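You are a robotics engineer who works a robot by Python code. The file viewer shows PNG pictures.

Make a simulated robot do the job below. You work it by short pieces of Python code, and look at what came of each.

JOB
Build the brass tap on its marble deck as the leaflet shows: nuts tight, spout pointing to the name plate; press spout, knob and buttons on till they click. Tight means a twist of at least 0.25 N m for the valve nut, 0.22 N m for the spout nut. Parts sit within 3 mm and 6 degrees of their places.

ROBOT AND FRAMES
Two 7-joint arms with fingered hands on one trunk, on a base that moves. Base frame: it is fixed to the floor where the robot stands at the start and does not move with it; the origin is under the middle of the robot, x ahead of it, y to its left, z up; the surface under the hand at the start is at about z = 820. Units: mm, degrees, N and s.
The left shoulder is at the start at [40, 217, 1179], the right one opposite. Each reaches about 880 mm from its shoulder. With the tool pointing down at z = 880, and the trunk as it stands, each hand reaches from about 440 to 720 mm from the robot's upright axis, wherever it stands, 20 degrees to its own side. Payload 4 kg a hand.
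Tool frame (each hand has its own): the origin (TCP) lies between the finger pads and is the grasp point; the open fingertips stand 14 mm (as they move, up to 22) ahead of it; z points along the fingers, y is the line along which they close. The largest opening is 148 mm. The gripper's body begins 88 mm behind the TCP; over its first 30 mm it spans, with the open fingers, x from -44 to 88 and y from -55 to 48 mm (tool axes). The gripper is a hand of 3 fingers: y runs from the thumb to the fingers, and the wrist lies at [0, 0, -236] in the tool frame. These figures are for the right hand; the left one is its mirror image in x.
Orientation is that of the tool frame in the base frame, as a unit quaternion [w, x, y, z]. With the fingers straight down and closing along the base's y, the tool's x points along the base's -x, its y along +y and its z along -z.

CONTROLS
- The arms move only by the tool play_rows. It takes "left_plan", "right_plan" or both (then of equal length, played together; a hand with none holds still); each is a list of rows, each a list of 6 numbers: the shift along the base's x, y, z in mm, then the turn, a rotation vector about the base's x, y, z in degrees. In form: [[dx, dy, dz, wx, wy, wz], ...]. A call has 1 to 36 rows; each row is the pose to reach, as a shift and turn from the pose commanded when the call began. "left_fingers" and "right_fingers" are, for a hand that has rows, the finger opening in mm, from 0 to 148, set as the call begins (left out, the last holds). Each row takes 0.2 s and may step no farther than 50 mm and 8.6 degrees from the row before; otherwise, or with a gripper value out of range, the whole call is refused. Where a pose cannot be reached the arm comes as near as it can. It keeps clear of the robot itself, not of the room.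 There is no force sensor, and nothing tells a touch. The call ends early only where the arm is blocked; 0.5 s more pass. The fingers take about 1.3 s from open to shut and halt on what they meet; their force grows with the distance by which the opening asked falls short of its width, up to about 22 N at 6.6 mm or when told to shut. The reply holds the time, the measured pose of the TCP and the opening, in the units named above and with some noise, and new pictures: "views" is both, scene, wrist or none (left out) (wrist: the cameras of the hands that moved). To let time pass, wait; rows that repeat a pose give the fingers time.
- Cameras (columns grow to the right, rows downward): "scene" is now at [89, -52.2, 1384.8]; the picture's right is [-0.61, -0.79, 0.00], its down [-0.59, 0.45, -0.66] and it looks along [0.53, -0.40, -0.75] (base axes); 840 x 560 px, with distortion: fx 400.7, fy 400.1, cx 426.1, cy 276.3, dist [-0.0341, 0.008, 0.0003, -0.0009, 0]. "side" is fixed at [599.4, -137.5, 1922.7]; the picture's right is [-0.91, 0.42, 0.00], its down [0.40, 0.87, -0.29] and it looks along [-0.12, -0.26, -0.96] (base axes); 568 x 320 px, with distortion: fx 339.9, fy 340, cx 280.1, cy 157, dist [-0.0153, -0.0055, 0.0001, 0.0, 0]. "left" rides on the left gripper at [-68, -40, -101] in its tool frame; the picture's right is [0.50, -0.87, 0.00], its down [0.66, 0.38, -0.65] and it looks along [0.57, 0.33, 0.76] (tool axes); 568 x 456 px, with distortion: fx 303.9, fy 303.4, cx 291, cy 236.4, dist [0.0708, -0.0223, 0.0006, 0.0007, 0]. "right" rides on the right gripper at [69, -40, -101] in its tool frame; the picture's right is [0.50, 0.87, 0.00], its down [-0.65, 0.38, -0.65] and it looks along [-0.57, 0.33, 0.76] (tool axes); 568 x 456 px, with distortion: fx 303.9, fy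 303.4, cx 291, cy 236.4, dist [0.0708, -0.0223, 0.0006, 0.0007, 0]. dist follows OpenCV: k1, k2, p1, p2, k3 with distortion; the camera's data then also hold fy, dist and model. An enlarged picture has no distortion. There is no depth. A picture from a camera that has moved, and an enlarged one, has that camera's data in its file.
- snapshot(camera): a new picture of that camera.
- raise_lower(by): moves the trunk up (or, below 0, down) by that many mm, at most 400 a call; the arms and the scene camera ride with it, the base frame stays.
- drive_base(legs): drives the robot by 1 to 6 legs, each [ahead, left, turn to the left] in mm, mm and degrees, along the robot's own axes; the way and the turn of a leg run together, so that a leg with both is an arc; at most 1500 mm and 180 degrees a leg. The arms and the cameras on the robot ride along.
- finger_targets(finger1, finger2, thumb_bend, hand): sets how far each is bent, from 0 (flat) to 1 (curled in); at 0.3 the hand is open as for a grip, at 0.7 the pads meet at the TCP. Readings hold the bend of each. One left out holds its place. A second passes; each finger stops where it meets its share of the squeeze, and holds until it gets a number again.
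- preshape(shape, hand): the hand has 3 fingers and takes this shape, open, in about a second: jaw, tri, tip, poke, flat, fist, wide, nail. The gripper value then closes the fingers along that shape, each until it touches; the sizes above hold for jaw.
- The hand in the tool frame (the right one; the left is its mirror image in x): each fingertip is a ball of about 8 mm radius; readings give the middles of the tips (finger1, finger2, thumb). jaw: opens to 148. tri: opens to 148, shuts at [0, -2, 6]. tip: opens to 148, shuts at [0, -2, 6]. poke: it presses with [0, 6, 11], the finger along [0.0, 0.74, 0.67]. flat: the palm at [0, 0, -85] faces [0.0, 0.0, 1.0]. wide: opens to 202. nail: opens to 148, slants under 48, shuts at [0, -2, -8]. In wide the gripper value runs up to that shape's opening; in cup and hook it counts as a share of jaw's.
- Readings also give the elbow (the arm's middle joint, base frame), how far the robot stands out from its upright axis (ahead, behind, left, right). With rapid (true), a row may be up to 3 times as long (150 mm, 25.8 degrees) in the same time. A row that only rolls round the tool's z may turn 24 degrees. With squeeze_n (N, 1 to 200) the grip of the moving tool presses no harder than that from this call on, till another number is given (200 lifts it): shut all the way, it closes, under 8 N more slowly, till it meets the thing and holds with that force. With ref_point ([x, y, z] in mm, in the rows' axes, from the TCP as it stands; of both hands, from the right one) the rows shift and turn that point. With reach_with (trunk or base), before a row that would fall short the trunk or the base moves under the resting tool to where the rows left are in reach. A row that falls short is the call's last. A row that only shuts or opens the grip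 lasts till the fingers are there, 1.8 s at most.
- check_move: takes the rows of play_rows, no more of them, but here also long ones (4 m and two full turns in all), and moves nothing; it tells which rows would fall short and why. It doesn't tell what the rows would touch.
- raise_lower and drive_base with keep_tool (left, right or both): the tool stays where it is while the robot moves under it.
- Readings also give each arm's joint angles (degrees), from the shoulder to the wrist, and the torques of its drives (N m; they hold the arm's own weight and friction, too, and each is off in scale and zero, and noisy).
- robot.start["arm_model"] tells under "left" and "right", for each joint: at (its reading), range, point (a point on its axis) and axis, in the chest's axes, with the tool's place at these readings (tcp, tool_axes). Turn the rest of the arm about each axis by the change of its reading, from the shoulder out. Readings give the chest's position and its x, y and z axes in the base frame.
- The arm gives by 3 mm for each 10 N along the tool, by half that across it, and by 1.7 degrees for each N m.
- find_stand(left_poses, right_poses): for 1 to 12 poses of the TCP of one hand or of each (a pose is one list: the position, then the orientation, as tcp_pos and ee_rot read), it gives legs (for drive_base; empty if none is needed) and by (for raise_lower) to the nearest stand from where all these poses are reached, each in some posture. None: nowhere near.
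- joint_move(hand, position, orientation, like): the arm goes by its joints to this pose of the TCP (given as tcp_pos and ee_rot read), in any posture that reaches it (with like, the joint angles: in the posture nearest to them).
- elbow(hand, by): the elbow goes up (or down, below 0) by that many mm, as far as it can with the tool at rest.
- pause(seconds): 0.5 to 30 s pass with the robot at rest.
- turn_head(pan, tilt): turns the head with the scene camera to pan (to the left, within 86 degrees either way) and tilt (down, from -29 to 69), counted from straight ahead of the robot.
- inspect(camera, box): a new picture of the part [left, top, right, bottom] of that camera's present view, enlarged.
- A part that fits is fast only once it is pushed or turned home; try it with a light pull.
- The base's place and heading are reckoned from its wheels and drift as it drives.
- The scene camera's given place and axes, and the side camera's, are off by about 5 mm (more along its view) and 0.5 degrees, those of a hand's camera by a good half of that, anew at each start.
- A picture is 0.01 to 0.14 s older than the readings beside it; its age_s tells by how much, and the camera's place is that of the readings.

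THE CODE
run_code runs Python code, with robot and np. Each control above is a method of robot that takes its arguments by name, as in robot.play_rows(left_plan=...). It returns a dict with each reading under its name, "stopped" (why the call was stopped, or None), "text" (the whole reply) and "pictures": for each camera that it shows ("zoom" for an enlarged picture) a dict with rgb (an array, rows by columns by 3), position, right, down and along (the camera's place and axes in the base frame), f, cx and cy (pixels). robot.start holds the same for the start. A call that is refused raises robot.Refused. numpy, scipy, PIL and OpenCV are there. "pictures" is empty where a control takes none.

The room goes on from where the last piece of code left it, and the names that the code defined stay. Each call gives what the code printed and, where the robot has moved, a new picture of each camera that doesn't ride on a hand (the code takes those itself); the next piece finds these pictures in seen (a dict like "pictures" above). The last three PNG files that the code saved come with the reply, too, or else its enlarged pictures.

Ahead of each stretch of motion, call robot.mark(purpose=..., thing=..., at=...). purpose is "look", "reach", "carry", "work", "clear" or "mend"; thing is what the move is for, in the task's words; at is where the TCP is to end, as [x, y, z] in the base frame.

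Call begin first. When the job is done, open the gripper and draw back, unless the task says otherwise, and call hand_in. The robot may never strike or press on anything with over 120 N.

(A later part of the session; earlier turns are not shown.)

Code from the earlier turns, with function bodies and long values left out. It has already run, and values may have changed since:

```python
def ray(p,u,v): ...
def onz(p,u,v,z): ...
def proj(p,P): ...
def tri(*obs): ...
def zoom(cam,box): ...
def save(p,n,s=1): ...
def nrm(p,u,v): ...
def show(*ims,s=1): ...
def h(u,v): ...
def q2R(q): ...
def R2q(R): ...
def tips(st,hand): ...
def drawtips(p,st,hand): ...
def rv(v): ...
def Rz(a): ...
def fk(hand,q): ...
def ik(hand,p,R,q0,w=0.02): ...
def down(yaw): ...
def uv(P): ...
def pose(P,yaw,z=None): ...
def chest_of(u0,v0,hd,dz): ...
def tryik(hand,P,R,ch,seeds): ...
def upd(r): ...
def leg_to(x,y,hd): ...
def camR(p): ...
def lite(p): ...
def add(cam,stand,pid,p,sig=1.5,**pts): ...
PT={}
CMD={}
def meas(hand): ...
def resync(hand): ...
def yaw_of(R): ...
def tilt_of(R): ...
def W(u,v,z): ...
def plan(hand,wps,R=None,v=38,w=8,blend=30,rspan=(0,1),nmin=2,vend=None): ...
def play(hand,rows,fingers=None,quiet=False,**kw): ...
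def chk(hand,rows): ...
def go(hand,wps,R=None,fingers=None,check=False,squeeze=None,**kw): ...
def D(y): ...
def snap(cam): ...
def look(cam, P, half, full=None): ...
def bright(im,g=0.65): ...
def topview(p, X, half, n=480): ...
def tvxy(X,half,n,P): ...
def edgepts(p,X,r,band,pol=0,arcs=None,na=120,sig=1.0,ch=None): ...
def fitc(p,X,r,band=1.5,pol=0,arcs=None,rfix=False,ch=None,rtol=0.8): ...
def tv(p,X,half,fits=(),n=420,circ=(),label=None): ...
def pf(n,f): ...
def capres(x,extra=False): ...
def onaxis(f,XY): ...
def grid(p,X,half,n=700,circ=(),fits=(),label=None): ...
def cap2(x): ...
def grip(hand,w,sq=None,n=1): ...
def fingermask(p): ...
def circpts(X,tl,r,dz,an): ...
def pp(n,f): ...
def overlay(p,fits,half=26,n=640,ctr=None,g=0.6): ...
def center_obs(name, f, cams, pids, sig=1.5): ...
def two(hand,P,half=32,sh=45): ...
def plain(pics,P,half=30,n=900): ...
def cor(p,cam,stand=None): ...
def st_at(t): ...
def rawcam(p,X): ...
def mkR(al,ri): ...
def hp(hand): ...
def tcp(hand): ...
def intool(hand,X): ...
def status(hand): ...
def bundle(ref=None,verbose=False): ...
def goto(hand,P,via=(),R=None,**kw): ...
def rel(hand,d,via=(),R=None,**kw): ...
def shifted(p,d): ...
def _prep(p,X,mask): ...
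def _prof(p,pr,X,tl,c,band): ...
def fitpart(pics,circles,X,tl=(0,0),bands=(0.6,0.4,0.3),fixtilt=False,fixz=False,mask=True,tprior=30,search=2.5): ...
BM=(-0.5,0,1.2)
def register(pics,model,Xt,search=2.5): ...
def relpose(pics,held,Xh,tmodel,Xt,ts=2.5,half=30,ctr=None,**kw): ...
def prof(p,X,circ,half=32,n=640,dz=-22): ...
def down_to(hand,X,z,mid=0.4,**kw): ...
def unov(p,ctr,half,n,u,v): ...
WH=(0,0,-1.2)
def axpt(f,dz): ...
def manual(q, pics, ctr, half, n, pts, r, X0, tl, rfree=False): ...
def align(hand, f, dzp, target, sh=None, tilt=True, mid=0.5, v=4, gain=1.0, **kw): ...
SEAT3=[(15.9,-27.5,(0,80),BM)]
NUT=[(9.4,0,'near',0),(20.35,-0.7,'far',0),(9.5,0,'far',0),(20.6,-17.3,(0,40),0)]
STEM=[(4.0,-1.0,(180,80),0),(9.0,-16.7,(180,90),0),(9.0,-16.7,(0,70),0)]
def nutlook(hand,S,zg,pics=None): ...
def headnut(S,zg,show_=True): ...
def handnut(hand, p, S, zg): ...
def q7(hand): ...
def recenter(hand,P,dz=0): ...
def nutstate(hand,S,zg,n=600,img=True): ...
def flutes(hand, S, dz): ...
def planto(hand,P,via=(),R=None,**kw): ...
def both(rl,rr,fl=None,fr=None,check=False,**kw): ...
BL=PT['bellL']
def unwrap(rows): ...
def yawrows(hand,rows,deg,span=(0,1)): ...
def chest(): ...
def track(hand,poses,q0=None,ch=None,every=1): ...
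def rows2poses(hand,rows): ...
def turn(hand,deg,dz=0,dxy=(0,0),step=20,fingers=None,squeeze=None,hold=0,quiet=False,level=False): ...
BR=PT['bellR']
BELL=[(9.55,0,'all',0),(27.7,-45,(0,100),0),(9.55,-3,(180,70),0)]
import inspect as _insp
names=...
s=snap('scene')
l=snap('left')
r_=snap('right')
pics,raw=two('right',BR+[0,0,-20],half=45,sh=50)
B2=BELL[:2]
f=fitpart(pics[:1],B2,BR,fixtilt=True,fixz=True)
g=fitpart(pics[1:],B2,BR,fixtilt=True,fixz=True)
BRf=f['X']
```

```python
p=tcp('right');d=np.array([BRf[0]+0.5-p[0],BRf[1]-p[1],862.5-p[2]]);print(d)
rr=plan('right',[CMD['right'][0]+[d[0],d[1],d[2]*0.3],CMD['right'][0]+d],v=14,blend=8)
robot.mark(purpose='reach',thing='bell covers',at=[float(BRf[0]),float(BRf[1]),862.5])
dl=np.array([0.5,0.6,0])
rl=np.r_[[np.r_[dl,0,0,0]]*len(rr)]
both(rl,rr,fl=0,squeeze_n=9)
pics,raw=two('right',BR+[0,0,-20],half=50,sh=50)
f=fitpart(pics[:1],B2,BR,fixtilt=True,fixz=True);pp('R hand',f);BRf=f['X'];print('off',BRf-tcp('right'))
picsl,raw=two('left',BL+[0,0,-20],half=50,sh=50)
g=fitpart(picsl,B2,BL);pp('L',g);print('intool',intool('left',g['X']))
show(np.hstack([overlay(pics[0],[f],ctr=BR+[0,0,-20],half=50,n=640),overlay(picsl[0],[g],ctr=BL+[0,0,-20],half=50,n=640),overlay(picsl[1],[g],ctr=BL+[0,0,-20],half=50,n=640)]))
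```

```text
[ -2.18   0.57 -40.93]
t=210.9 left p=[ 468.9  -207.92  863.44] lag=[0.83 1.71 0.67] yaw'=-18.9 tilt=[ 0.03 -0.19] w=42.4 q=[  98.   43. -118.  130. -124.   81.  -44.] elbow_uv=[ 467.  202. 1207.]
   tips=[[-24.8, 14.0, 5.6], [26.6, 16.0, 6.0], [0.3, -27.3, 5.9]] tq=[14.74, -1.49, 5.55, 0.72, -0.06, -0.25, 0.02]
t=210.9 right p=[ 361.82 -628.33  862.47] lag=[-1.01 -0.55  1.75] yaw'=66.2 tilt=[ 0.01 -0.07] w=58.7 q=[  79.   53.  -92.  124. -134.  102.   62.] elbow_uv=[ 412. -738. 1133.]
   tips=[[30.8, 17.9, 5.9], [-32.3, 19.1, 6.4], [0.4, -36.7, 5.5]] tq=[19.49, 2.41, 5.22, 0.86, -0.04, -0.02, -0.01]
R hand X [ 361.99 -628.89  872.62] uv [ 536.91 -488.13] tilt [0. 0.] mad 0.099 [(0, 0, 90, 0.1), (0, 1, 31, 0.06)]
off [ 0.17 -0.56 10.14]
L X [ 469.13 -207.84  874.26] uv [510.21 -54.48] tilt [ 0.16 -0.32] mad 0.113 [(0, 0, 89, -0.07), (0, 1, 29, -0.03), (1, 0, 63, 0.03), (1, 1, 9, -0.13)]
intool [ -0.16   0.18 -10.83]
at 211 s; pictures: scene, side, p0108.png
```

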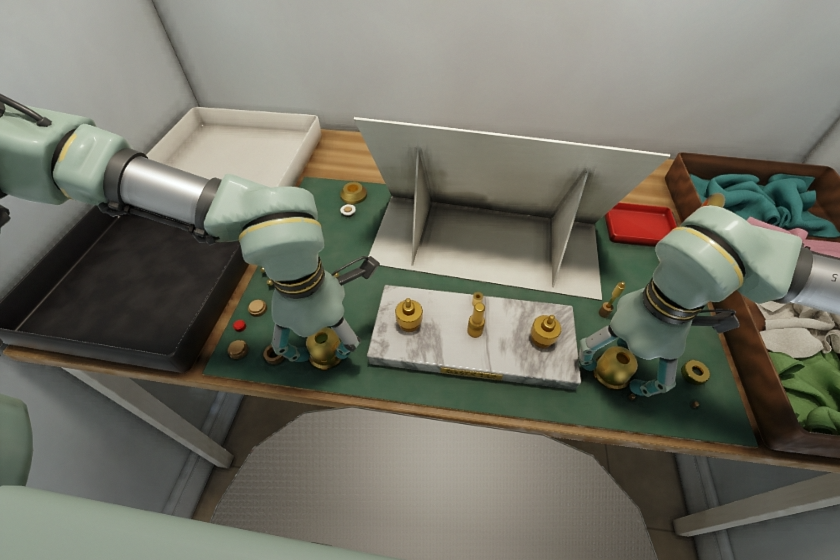

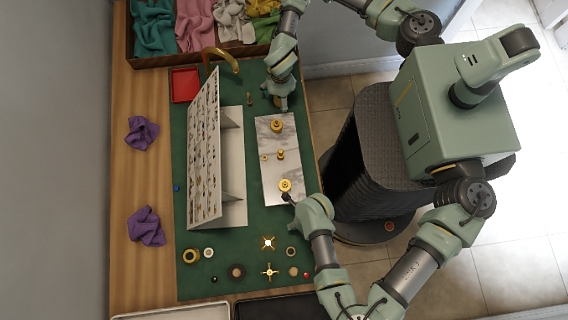

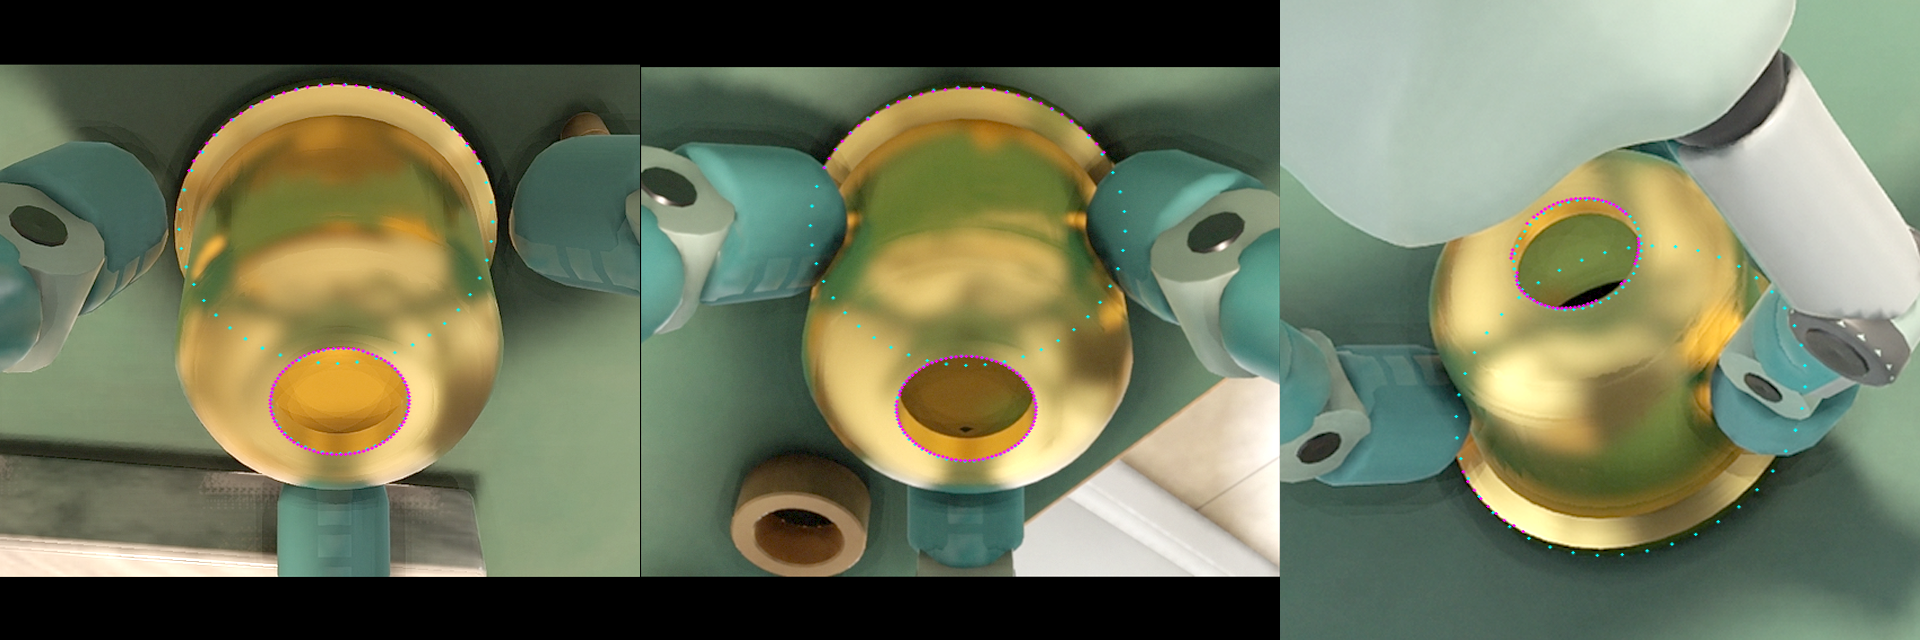

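```python
SL=PT['seatL'];SR=PT['seatR']
pl=tcp('left');pr=tcp('right')
rl=planto('left',[SL[0],SL[1],962],via=[[pl[0],pl[1],935],[(pl[0]+SL[0])/2,(pl[1]+SL[1])/2,972]],v=24,blend=30)
rr=planto('right',[SR[0],SR[1],962],via=[[pr[0],pr[1],940],[(pr[0]+SR[0])/2,(pr[1]+SR[1])/2,972]],v=24,blend=30)
rr=np.r_[np.zeros((7,6)),rr]
print(len(rl),len(rr))
for h,rows in (('left',rl),('right',rr)):
    print([tuple(uv(P).round()) for P,R in rows2poses(h,rows)])
both(rl,rr,check=True)
```

```text
11 18
[(np.float64(511.0), np.float64(-56.0), np.float64(871.0)), (np.float64(511.0), np.float64(-56.0), np.float64(890.0)), (np.float64(511.0), np.float64(-56.0), np.float64(913.0)), (np.float64(515.0), np.float64(-64.0), np.float64(934.0)), (np.float64(522.0), np.float64(-80.0), np.float64(949.0)), (np.float64(531.0), np.float64(-98.0), np.float64(960.0)), (np.float64(540.0), np.float64(-118.0), np.float64(967.0)), (np.float64(550.0), np.float64(-140.0), np.float64(967.0)), (np.float64(558.0), np.float64(-157.0), np.float64(964.0)), (np.float64(564.0), np.float64(-169.0), np.float64(962.0)), (np.float64(566.0), np.float64(-175.0), np.float64(961.0))]
[(np.float64(538.0), np.float64(-489.0), np.float64(862.0)), (np.float64(538.0), np.float64(-489.0), np.float64(862.0)), (np.float64(538.0), np.float64(-489.0), np.float64(862.0)), (np.float64(538.0), np.float64(-489.0), np.float64(862.0)), (np.float64(538.0), np.float64(-489.0), np.float64(862.0)), (np.float64(538.0), np.float64(-489.0), np.float64(862.0)), (np.float64(538.0), np.float64(-489.0), np.float64(862.0)), (np.float64(538.0), np.float64(-488.0), np.float64(870.0)), (np.float64(538.0), np.float64(-488.0), np.float64(888.0)), (np.float64(538.0), np.float64(-488.0), np.float64(909.0)), (np.float64(539.0), np.float64(-484.0), np.float64(931.0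)), (np.float64(542.0), np.float64(-472.0), np.float64(948.0)), (np.float64(547.0), np.float64(-454.0), np.float64(959.0)), (np.float64(552.0), np.float64(-434.0), np.float64(966.0)), (np.float64(558.0), np.float64(-414.0), np.float64(968.0)), (np.float64(562.0), np.float64(-396.0), np.float64(965.0)), (np.float64(566.0), np.float64(-384.0), np.float64(963.0)), (np.float64(567.0), np.float64(-378.0), np.float64(962.0))]
18 every row is in reach
left fingertips at the last pose, as now bent (base frame): [[514.0, -344.0, 956.0], [473.0, -312.0, 956.0], [468.0, -363.0, 956.0]]
right fingertips at the last pose, as now bent (base frame): [[390.0, -544.0, 956.0], [432.0, -495.0, 956.0], [452.0, -557.0, 956.0]]
at 211 s; pictures: scene, side
```

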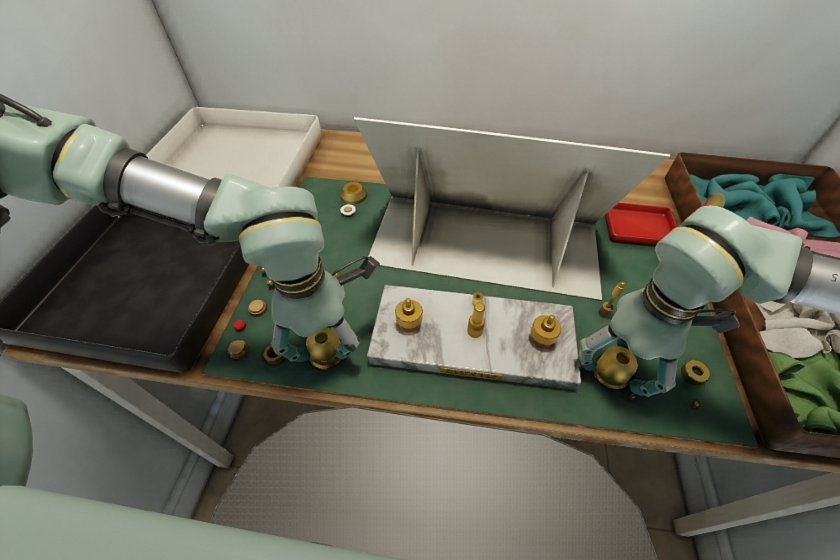

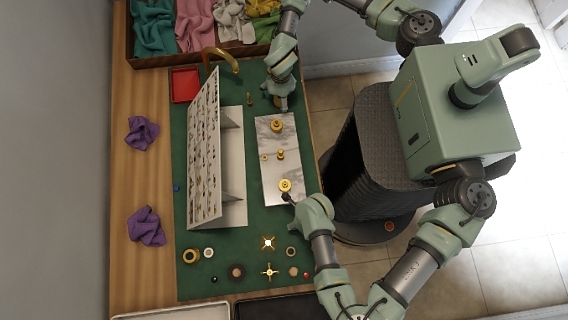

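```python
robot.mark(purpose='carry',thing='bell covers',at=[float(SL[0]),float(SL[1]),890.])
both(rl,rr,fr=0,squeeze_n=9)
VP={}
for h,S in (('left',SL),('right',SR)):
    VP[h],raw=two(h,np.array([S[0],S[1],925.]),half=62,sh=75)
    plain(VP[h],np.array([S[0],S[1],925.]),half=62,n=900)
```

```text
t=214.9 left p=[ 487.32 -337.73  963.8 ] lag=[1.43 0.36 1.39] yaw'=-19.0 tilt=[ 0.12 -0.18] w=42.4 q=[ 106.   24. -107.  114. -107.   89.  -48.] elbow_uv=[ 519.   92. 1266.]
   tips=[[-24.3, 14.3, 4.8], [26.6, 16.0, 6.0], [0.3, -27.3, 5.9]] tq=[18.13, 0.13, 6.74, -0.85, -0.04, -0.29, 0.06]
t=214.9 right p=[ 423.92 -531.94  961.04] lag=[-0.52  0.47  1.48] yaw'=66.2 tilt=[ 0.03 -0.02] w=43.2 q=[  90.   35.  -86.  117. -126.  114.   68.] elbow_uv=[ 489. -648. 1181.]
   tips=[[26.6, 15.2, 5.7], [-26.0, 14.2, 6.1], [0.0, -30.2, 6.7]] tq=[23.85, 0.14, 5.94, -0.39, -0.04, -0.1, 0.0]
at 215 s; pictures: scene, side, p0109.png, p0110.png
```

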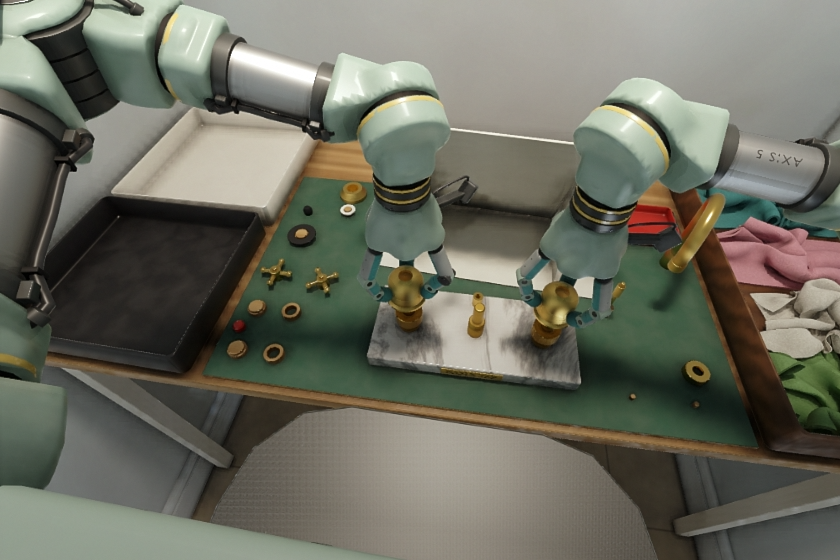

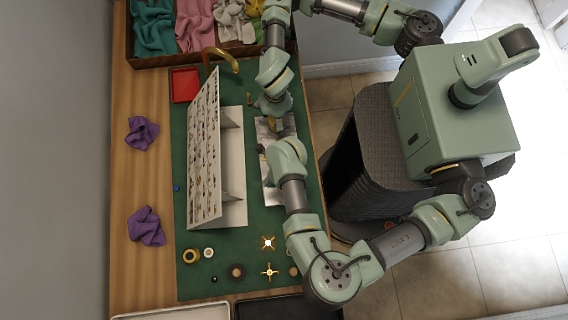

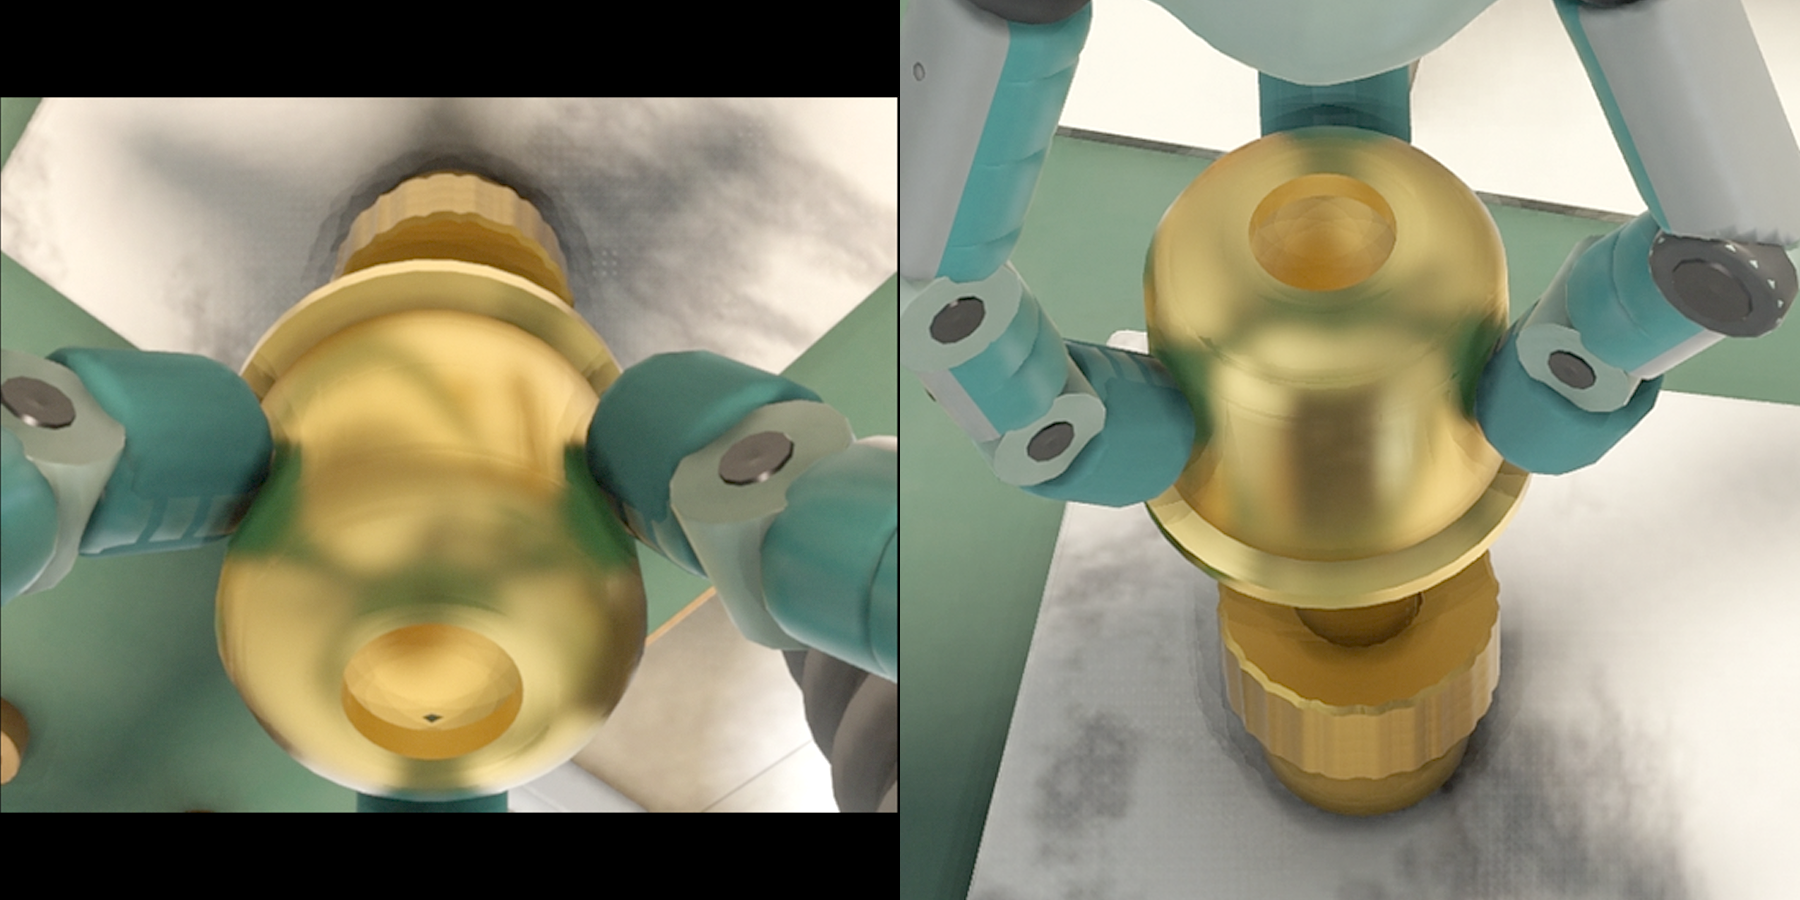

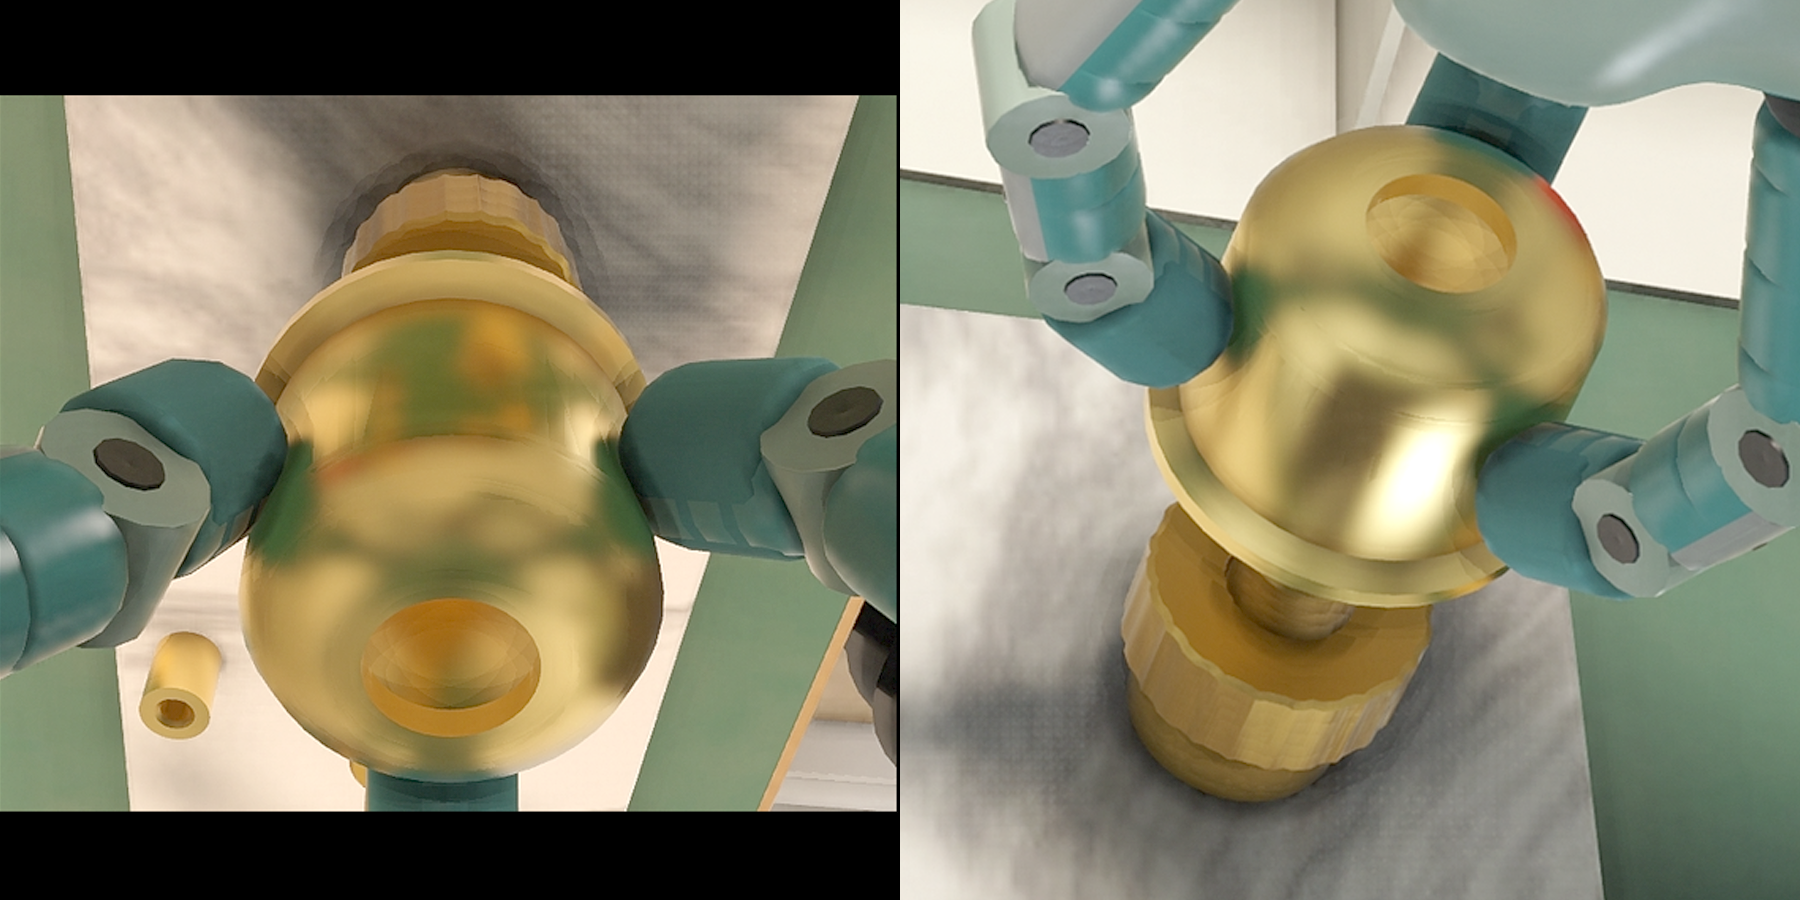

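```python
NT=[(20.4,-17.3,(0,55),0),(19.4,0,(0,55),0)]
BELL2=[(9.55,0,'all',0),(27.7,-45,(0,50),0),(9.55,-4.5,(180,60),0)]
RP={}
for h,S in (('left',SL),('right',SR)):
    RP[h]=relpose(VP[h],BELL2,tcp(h)+[0,0,10.5],NT,[S[0],S[1],888.],half=60,ctr=np.array([S[0],S[1],925.]))
    print(h,'intool',intool(h,RP[h][1]['X']-RP[h][1]['sh']))
```

```text
reg 0 [-0.06  0.24  0.  ] mad 0.16 [(0, 0, 28, 0.02), (0, 1, 10, -0.08)]
 reg 1 [ 1.11 -0.21  0.  ] mad 0.19 [(0, 0, 28, 0.14), (0, 1, 24, -0.23)]
held X [ 486.97 -337.47  974.15] uv [ 566.82 -172.45] tilt [-0.51 -0.15] mad 0.060 [(0, 0, 87, -0.02), (0, 1, 22, -0.05), (0, 2, 28, -0.05), (1, 0, 46, 0.0), (1, 1, 13, 0.01), (1, 2, 24, 0.2)]
d [ -1.72  -1.65 -86.15]
left intool [  0.6    0.14 -10.35]
 reg 0 [-2.04  1.21  0.  ] mad 0.18 [(0, 0, 26, 0.15), (0, 1, 25, -0.16)]
 reg 1 [ 0.95 -1.2   0.  ] mad 0.20 [(0, 0, 27, 0.18), (0, 1, 28, -0.24)]
held X [ 426.25 -532.84  970.58] uv [ 568.73 -377.03] tilt [-0.21 -0.06] mad 0.080 [(0, 0, 82, 0.11), (0, 1, 19, 0.08), (0, 2, 29, 0.12), (1, 0, 81, -0.01), (1, 1, 16, -0.4), (1, 2, 30, -0.06)]
d [ -2.53   0.21 -82.58]
right intool [-0.42 -0.02 -9.54]
at 215 s; pictures: p0111.png, p0112.png
```

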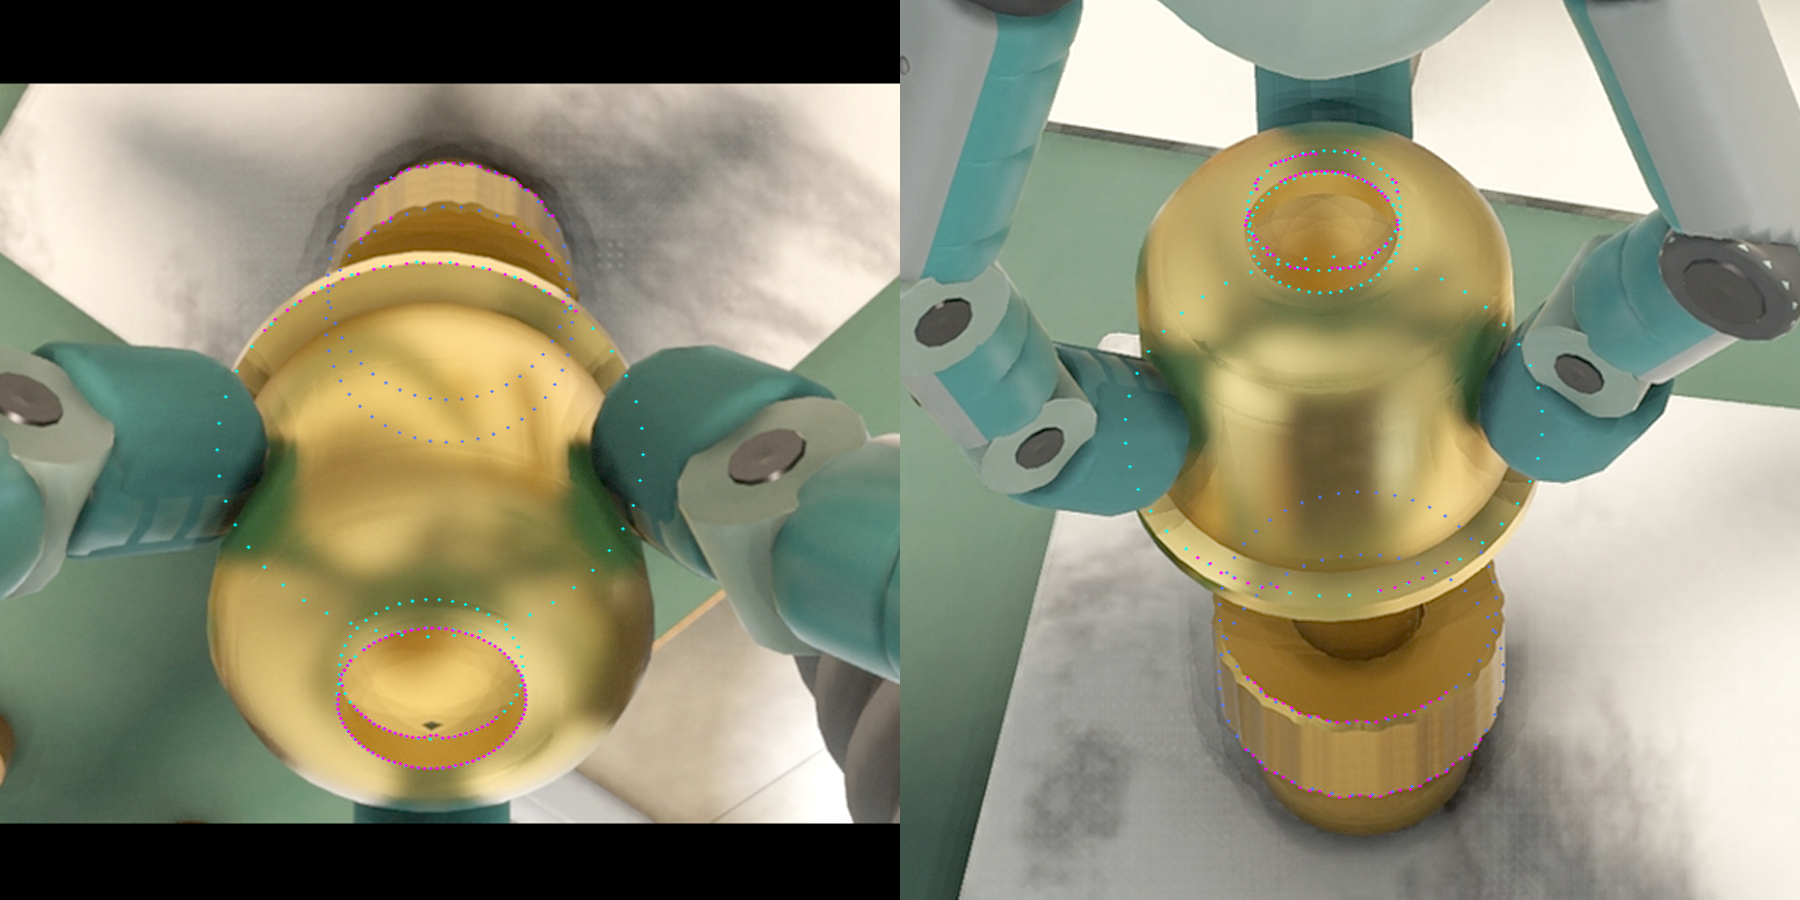

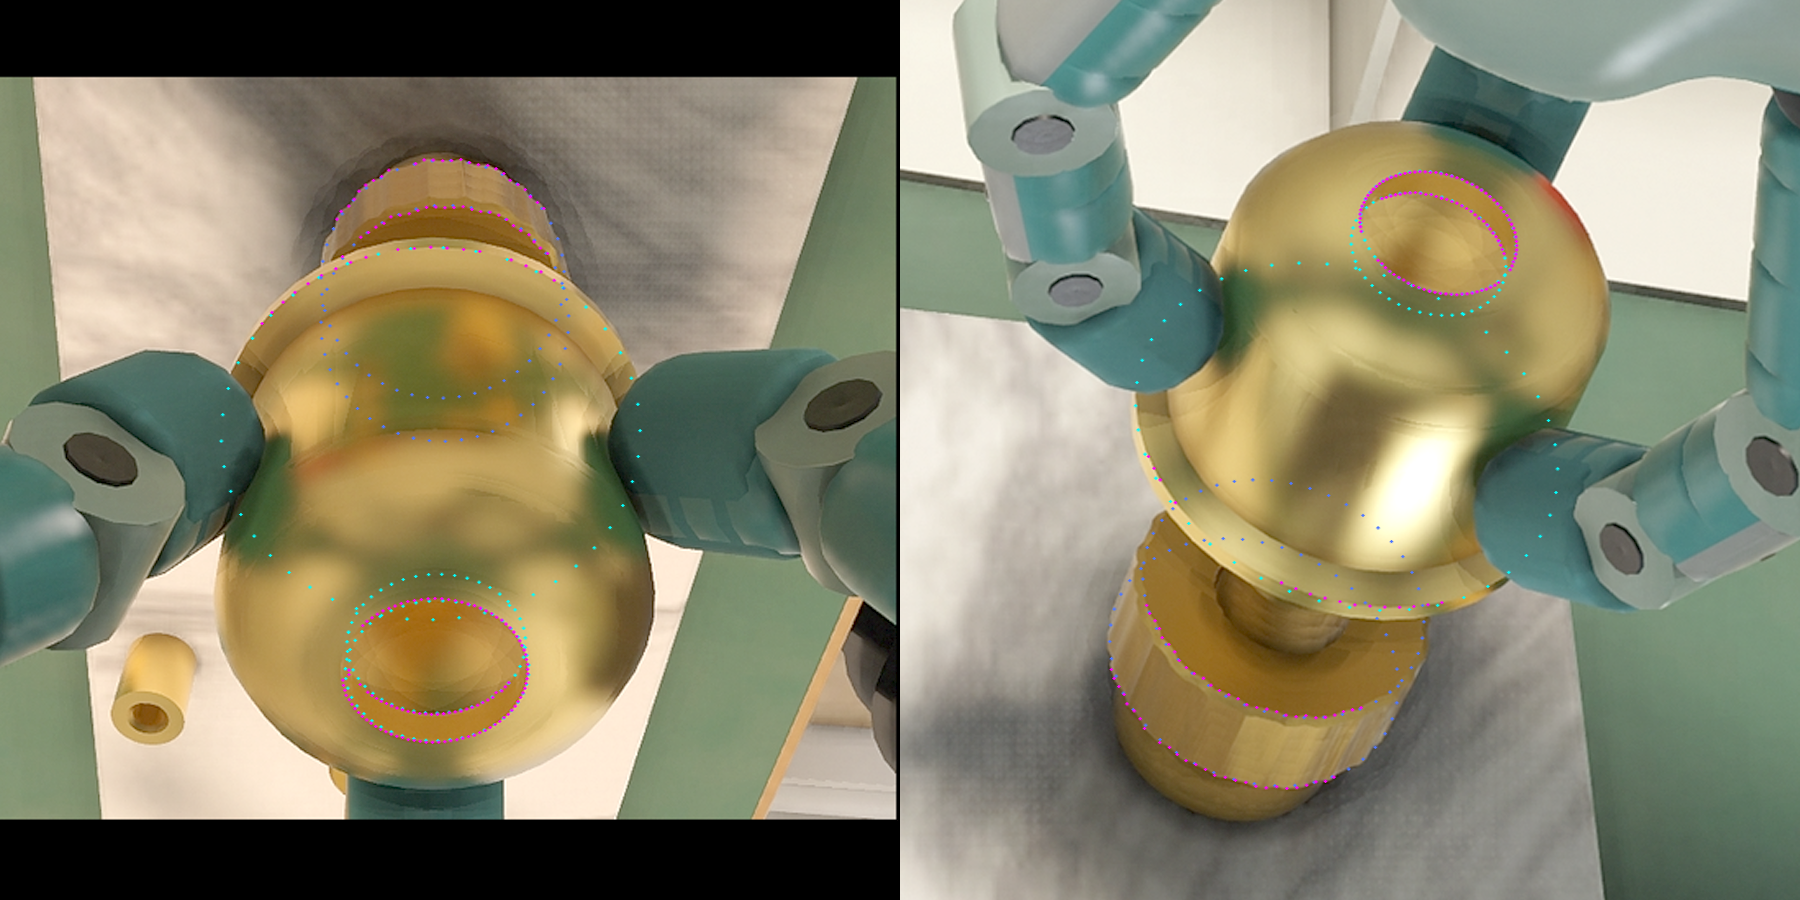

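```python
rows={}
for h in ('left','right'):
    d,f=RP[h];dd=np.array([d[0],d[1],912-f['X'][2]]);c=CMD[h][0]
    rows[h]=plan(h,[c+[dd[0],dd[1],-14],c+dd],v=7,blend=5)
both(rows['left'],rows['right'])
for h,S in (('left',SL),('right',SR)):
    VP[h],raw=two(h,np.array([S[0],S[1],908.]),half=30,sh=40)
    plain(VP[h],np.array([S[0],S[1],908.]),half=30,n=900)
```

```text
t=218.3 left p=[ 485.67 -339.28  901.79] lag=[1.45 1.11 2.04] yaw'=-19.0 tilt=[ 0.09 -0.13] w=42.4 q=[ 100.   23. -110.  114. -113.   85.  -44.] elbow_uv=[ 527.   91. 1228.]
   tips=[[-24.3, 14.3, 4.8], [28.1, 15.8, 5.1], [0.3, -27.3, 5.9]] tq=[18.49, -0.2, 7.0, -0.01, -0.06, -0.26, 0.09]
t=218.3 right p=[ 422.   -531.5   902.24] lag=[-0.79  0.46  2.06] yaw'=66.1 tilt=[ 0.12 -0.04] w=43.2 q=[  84.   35.  -89.  118. -132.  110.   71.] elbow_uv=[ 488. -651. 1141.]
   tips=[[26.6, 15.2, 5.7], [-26.0, 14.2, 6.1], [0.0, -30.2, 6.7]] tq=[23.76, -0.13, 5.99, 0.52, -0.08, 0.04, 0.0]
at 218 s; pictures: scene, side, p0113.png, p0114.png
```

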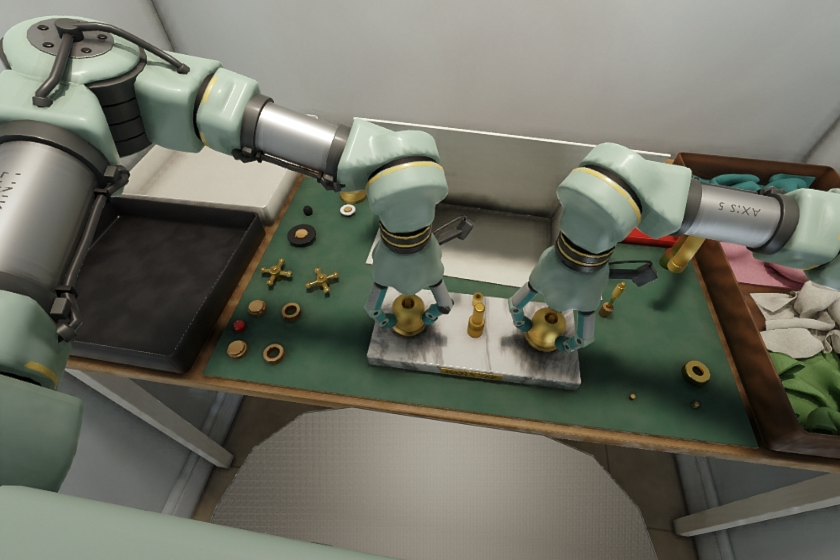

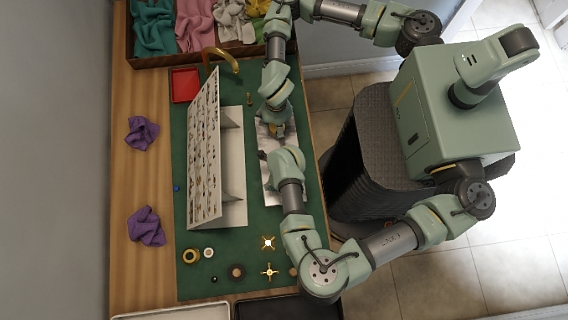

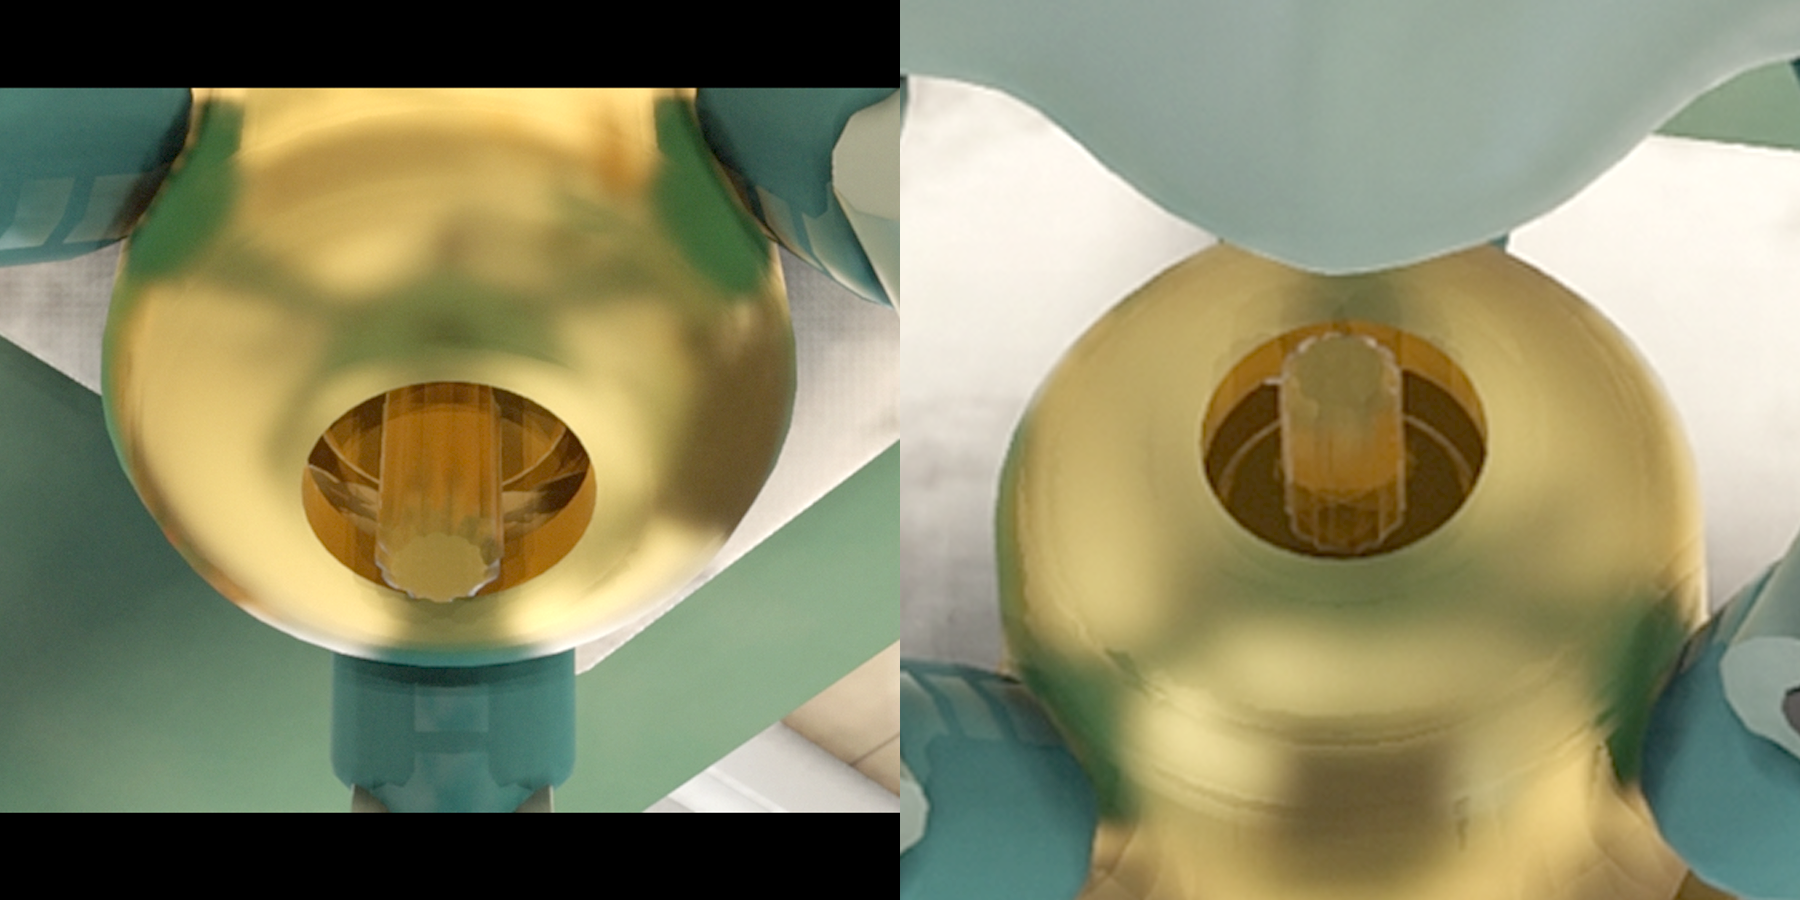

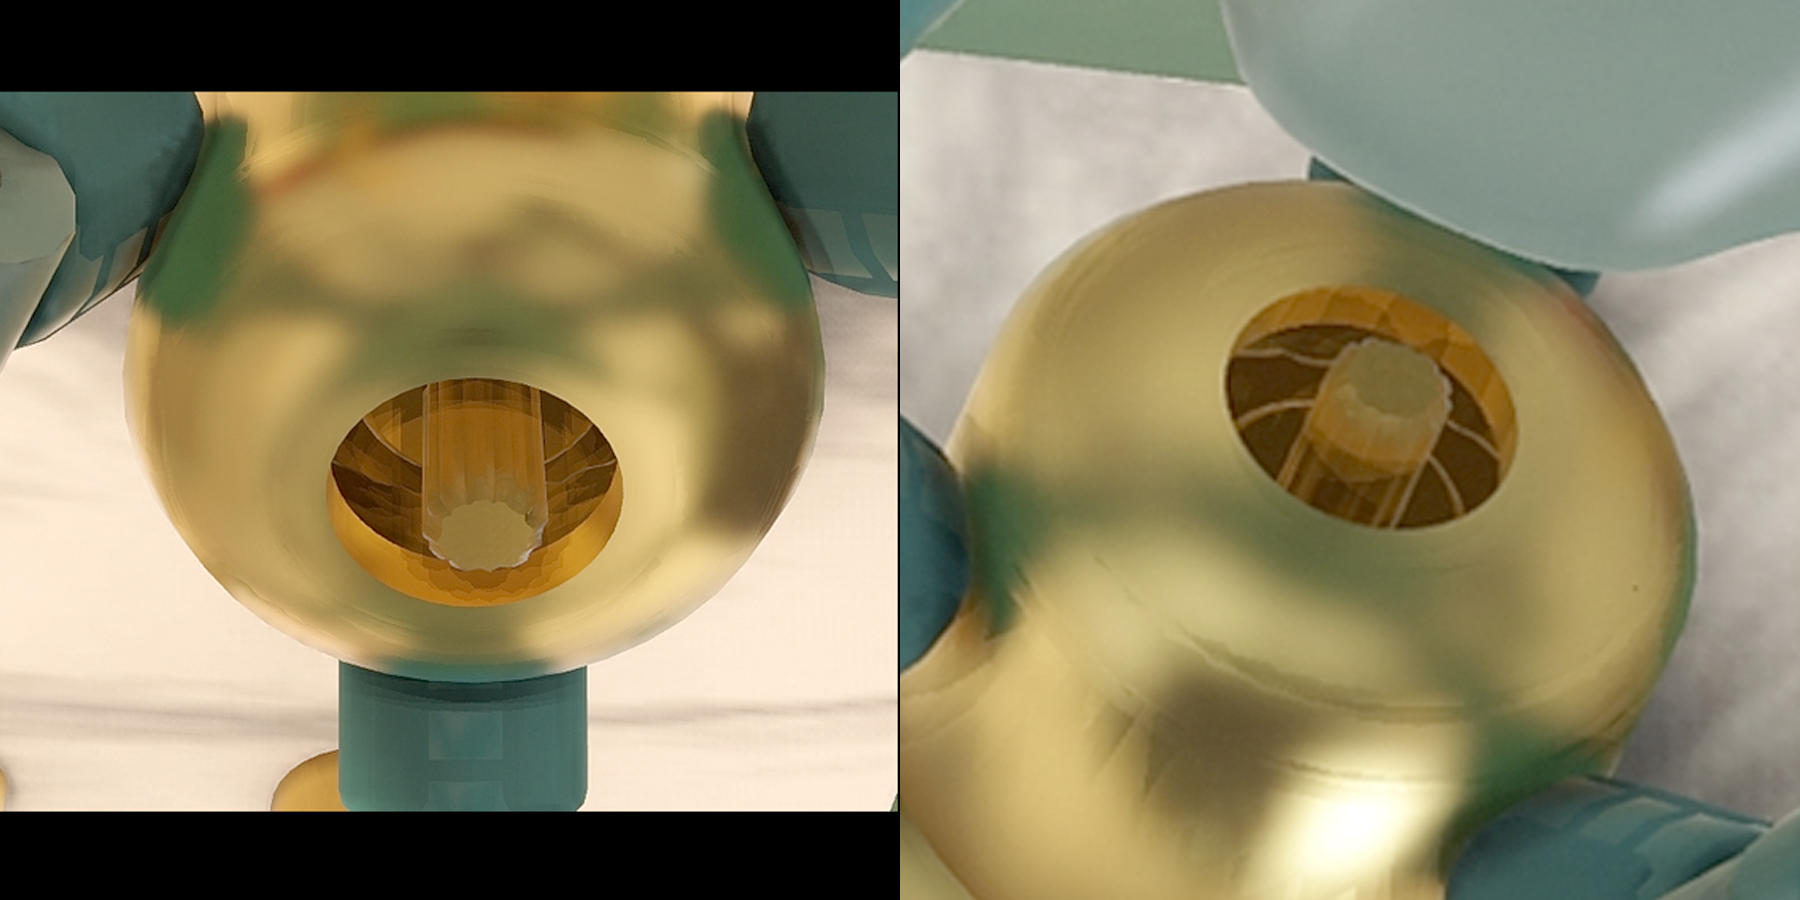

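```python
def ovtri(pics,ctr,half,pts,n=900):
    return tri(*[(p,*unov(p,ctr,half,n,u-i*n,v)) for i,(p,(u,v)) in enumerate(zip(pics,pts))])
OFF={}
for h,S,hole,st in (('left',SL,[(449,490),(1344,440)],[(440,567),(1341,368)]),('right',SR,[(475,491),(1371,407)],[(484,535),(1395,377)])):
    c=np.array([S[0],S[1],908.])
    a=ovtri(VP[h],c,30,hole);b=ovtri(VP[h],c,30,st);print(h,a,b,b[0]-a[0]);OFF[h]=b[0]-a[0]
```

```text
left (array([ 484.63, -338.38,  910.64]), [0.3992677563394058, 0.3992677563394448]) (array([ 485.19, -338.46,  918.16]), [0.43703083192778225, 0.4370308319278306]) [ 0.56 -0.08  7.51]
right (array([ 422.76, -532.76,  913.35]), [0.828725702083813, 0.8287257020840664]) (array([ 422.17, -532.95,  917.92]), [0.7757012570726103, 0.7757012570726166]) [-0.59 -0.19  4.56]
at 218 s; pictures: none, as the robot has not moved
```

```python
rows={}
for h in ('left','right'):
    d=OFF[h];dd=np.array([d[0],d[1],-(17.3-d[2])-0.3]);c=CMD[h][0]
    rows[h]=plan(h,[c+[dd[0],dd[1],-2],c+dd],v=3,blend=1)
both(rows['left'],rows['right'])
for h,S in (('left',SL),('right',SR)):
    VP[h],raw=two(h,np.array([S[0],S[1],885.]),half=50,sh=55)
    plain(VP[h],np.array([S[0],S[1],885.]),half=50,n=900)
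    f=fitpart(VP[h],[BELL2[0],BELL2[2]],[S[0],S[1],900.],fixtilt=True);pp(h,f);print(intool(h,f['X']))
```

```text
t=219.9 left p=[ 484.86 -339.42  890.66] lag=[0.69 0.89 1.93] yaw'=-19.0 tilt=[ 0.07 -0.16] w=42.4 q=[  98.   23. -111.  113. -114.   84.  -44.] elbow_uv=[ 526.   85. 1219.]
   tips=[[-23.4, 14.1, 6.5], [28.1, 15.8, 5.1], [0.3, -27.3, 5.9]] tq=[17.93, -0.58, 6.44, -0.07, -0.07, -0.25, 0.06]
t=219.9 right p=[ 420.82 -532.3   890.59] lag=[-0.4   0.25  1.7 ] yaw'=66.2 tilt=[ 0.   -0.05] w=43.0 q=[  82.   35.  -90.  118. -133.  108.   71.] elbow_uv=[ 493. -650. 1137.]
   tips=[[25.8, 13.3, 6.8], [-26.0, 14.2, 6.1], [0.0, -30.2, 6.7]] tq=[24.56, 1.24, 5.73, 0.51, -0.07, 0.0, -0.05]
left X [ 484.55 -339.    901.05] uv [ 564.99 -174.65] tilt [0. 0.] mad 0.062 [(0, 0, 76, -0.02), (0, 1, 18, 0.01), (1, 0, 81, 0.01), (1, 1, 9, -0.23)]
[  0.47   0.14 -10.39]
right X [ 422.55 -532.68  901.43] uv [ 565.16 -378.  ] tilt [0. 0.] mad 0.060 [(0, 0, 29, 0.11), (0, 1, 15, 0.01), (1, 0, 83, 0.0), (1, 1, 14, -0.11)]
[ -0.87  -1.55 -10.84]
at 220 s; pictures: scene, side, p0115.png, p0116.png
```

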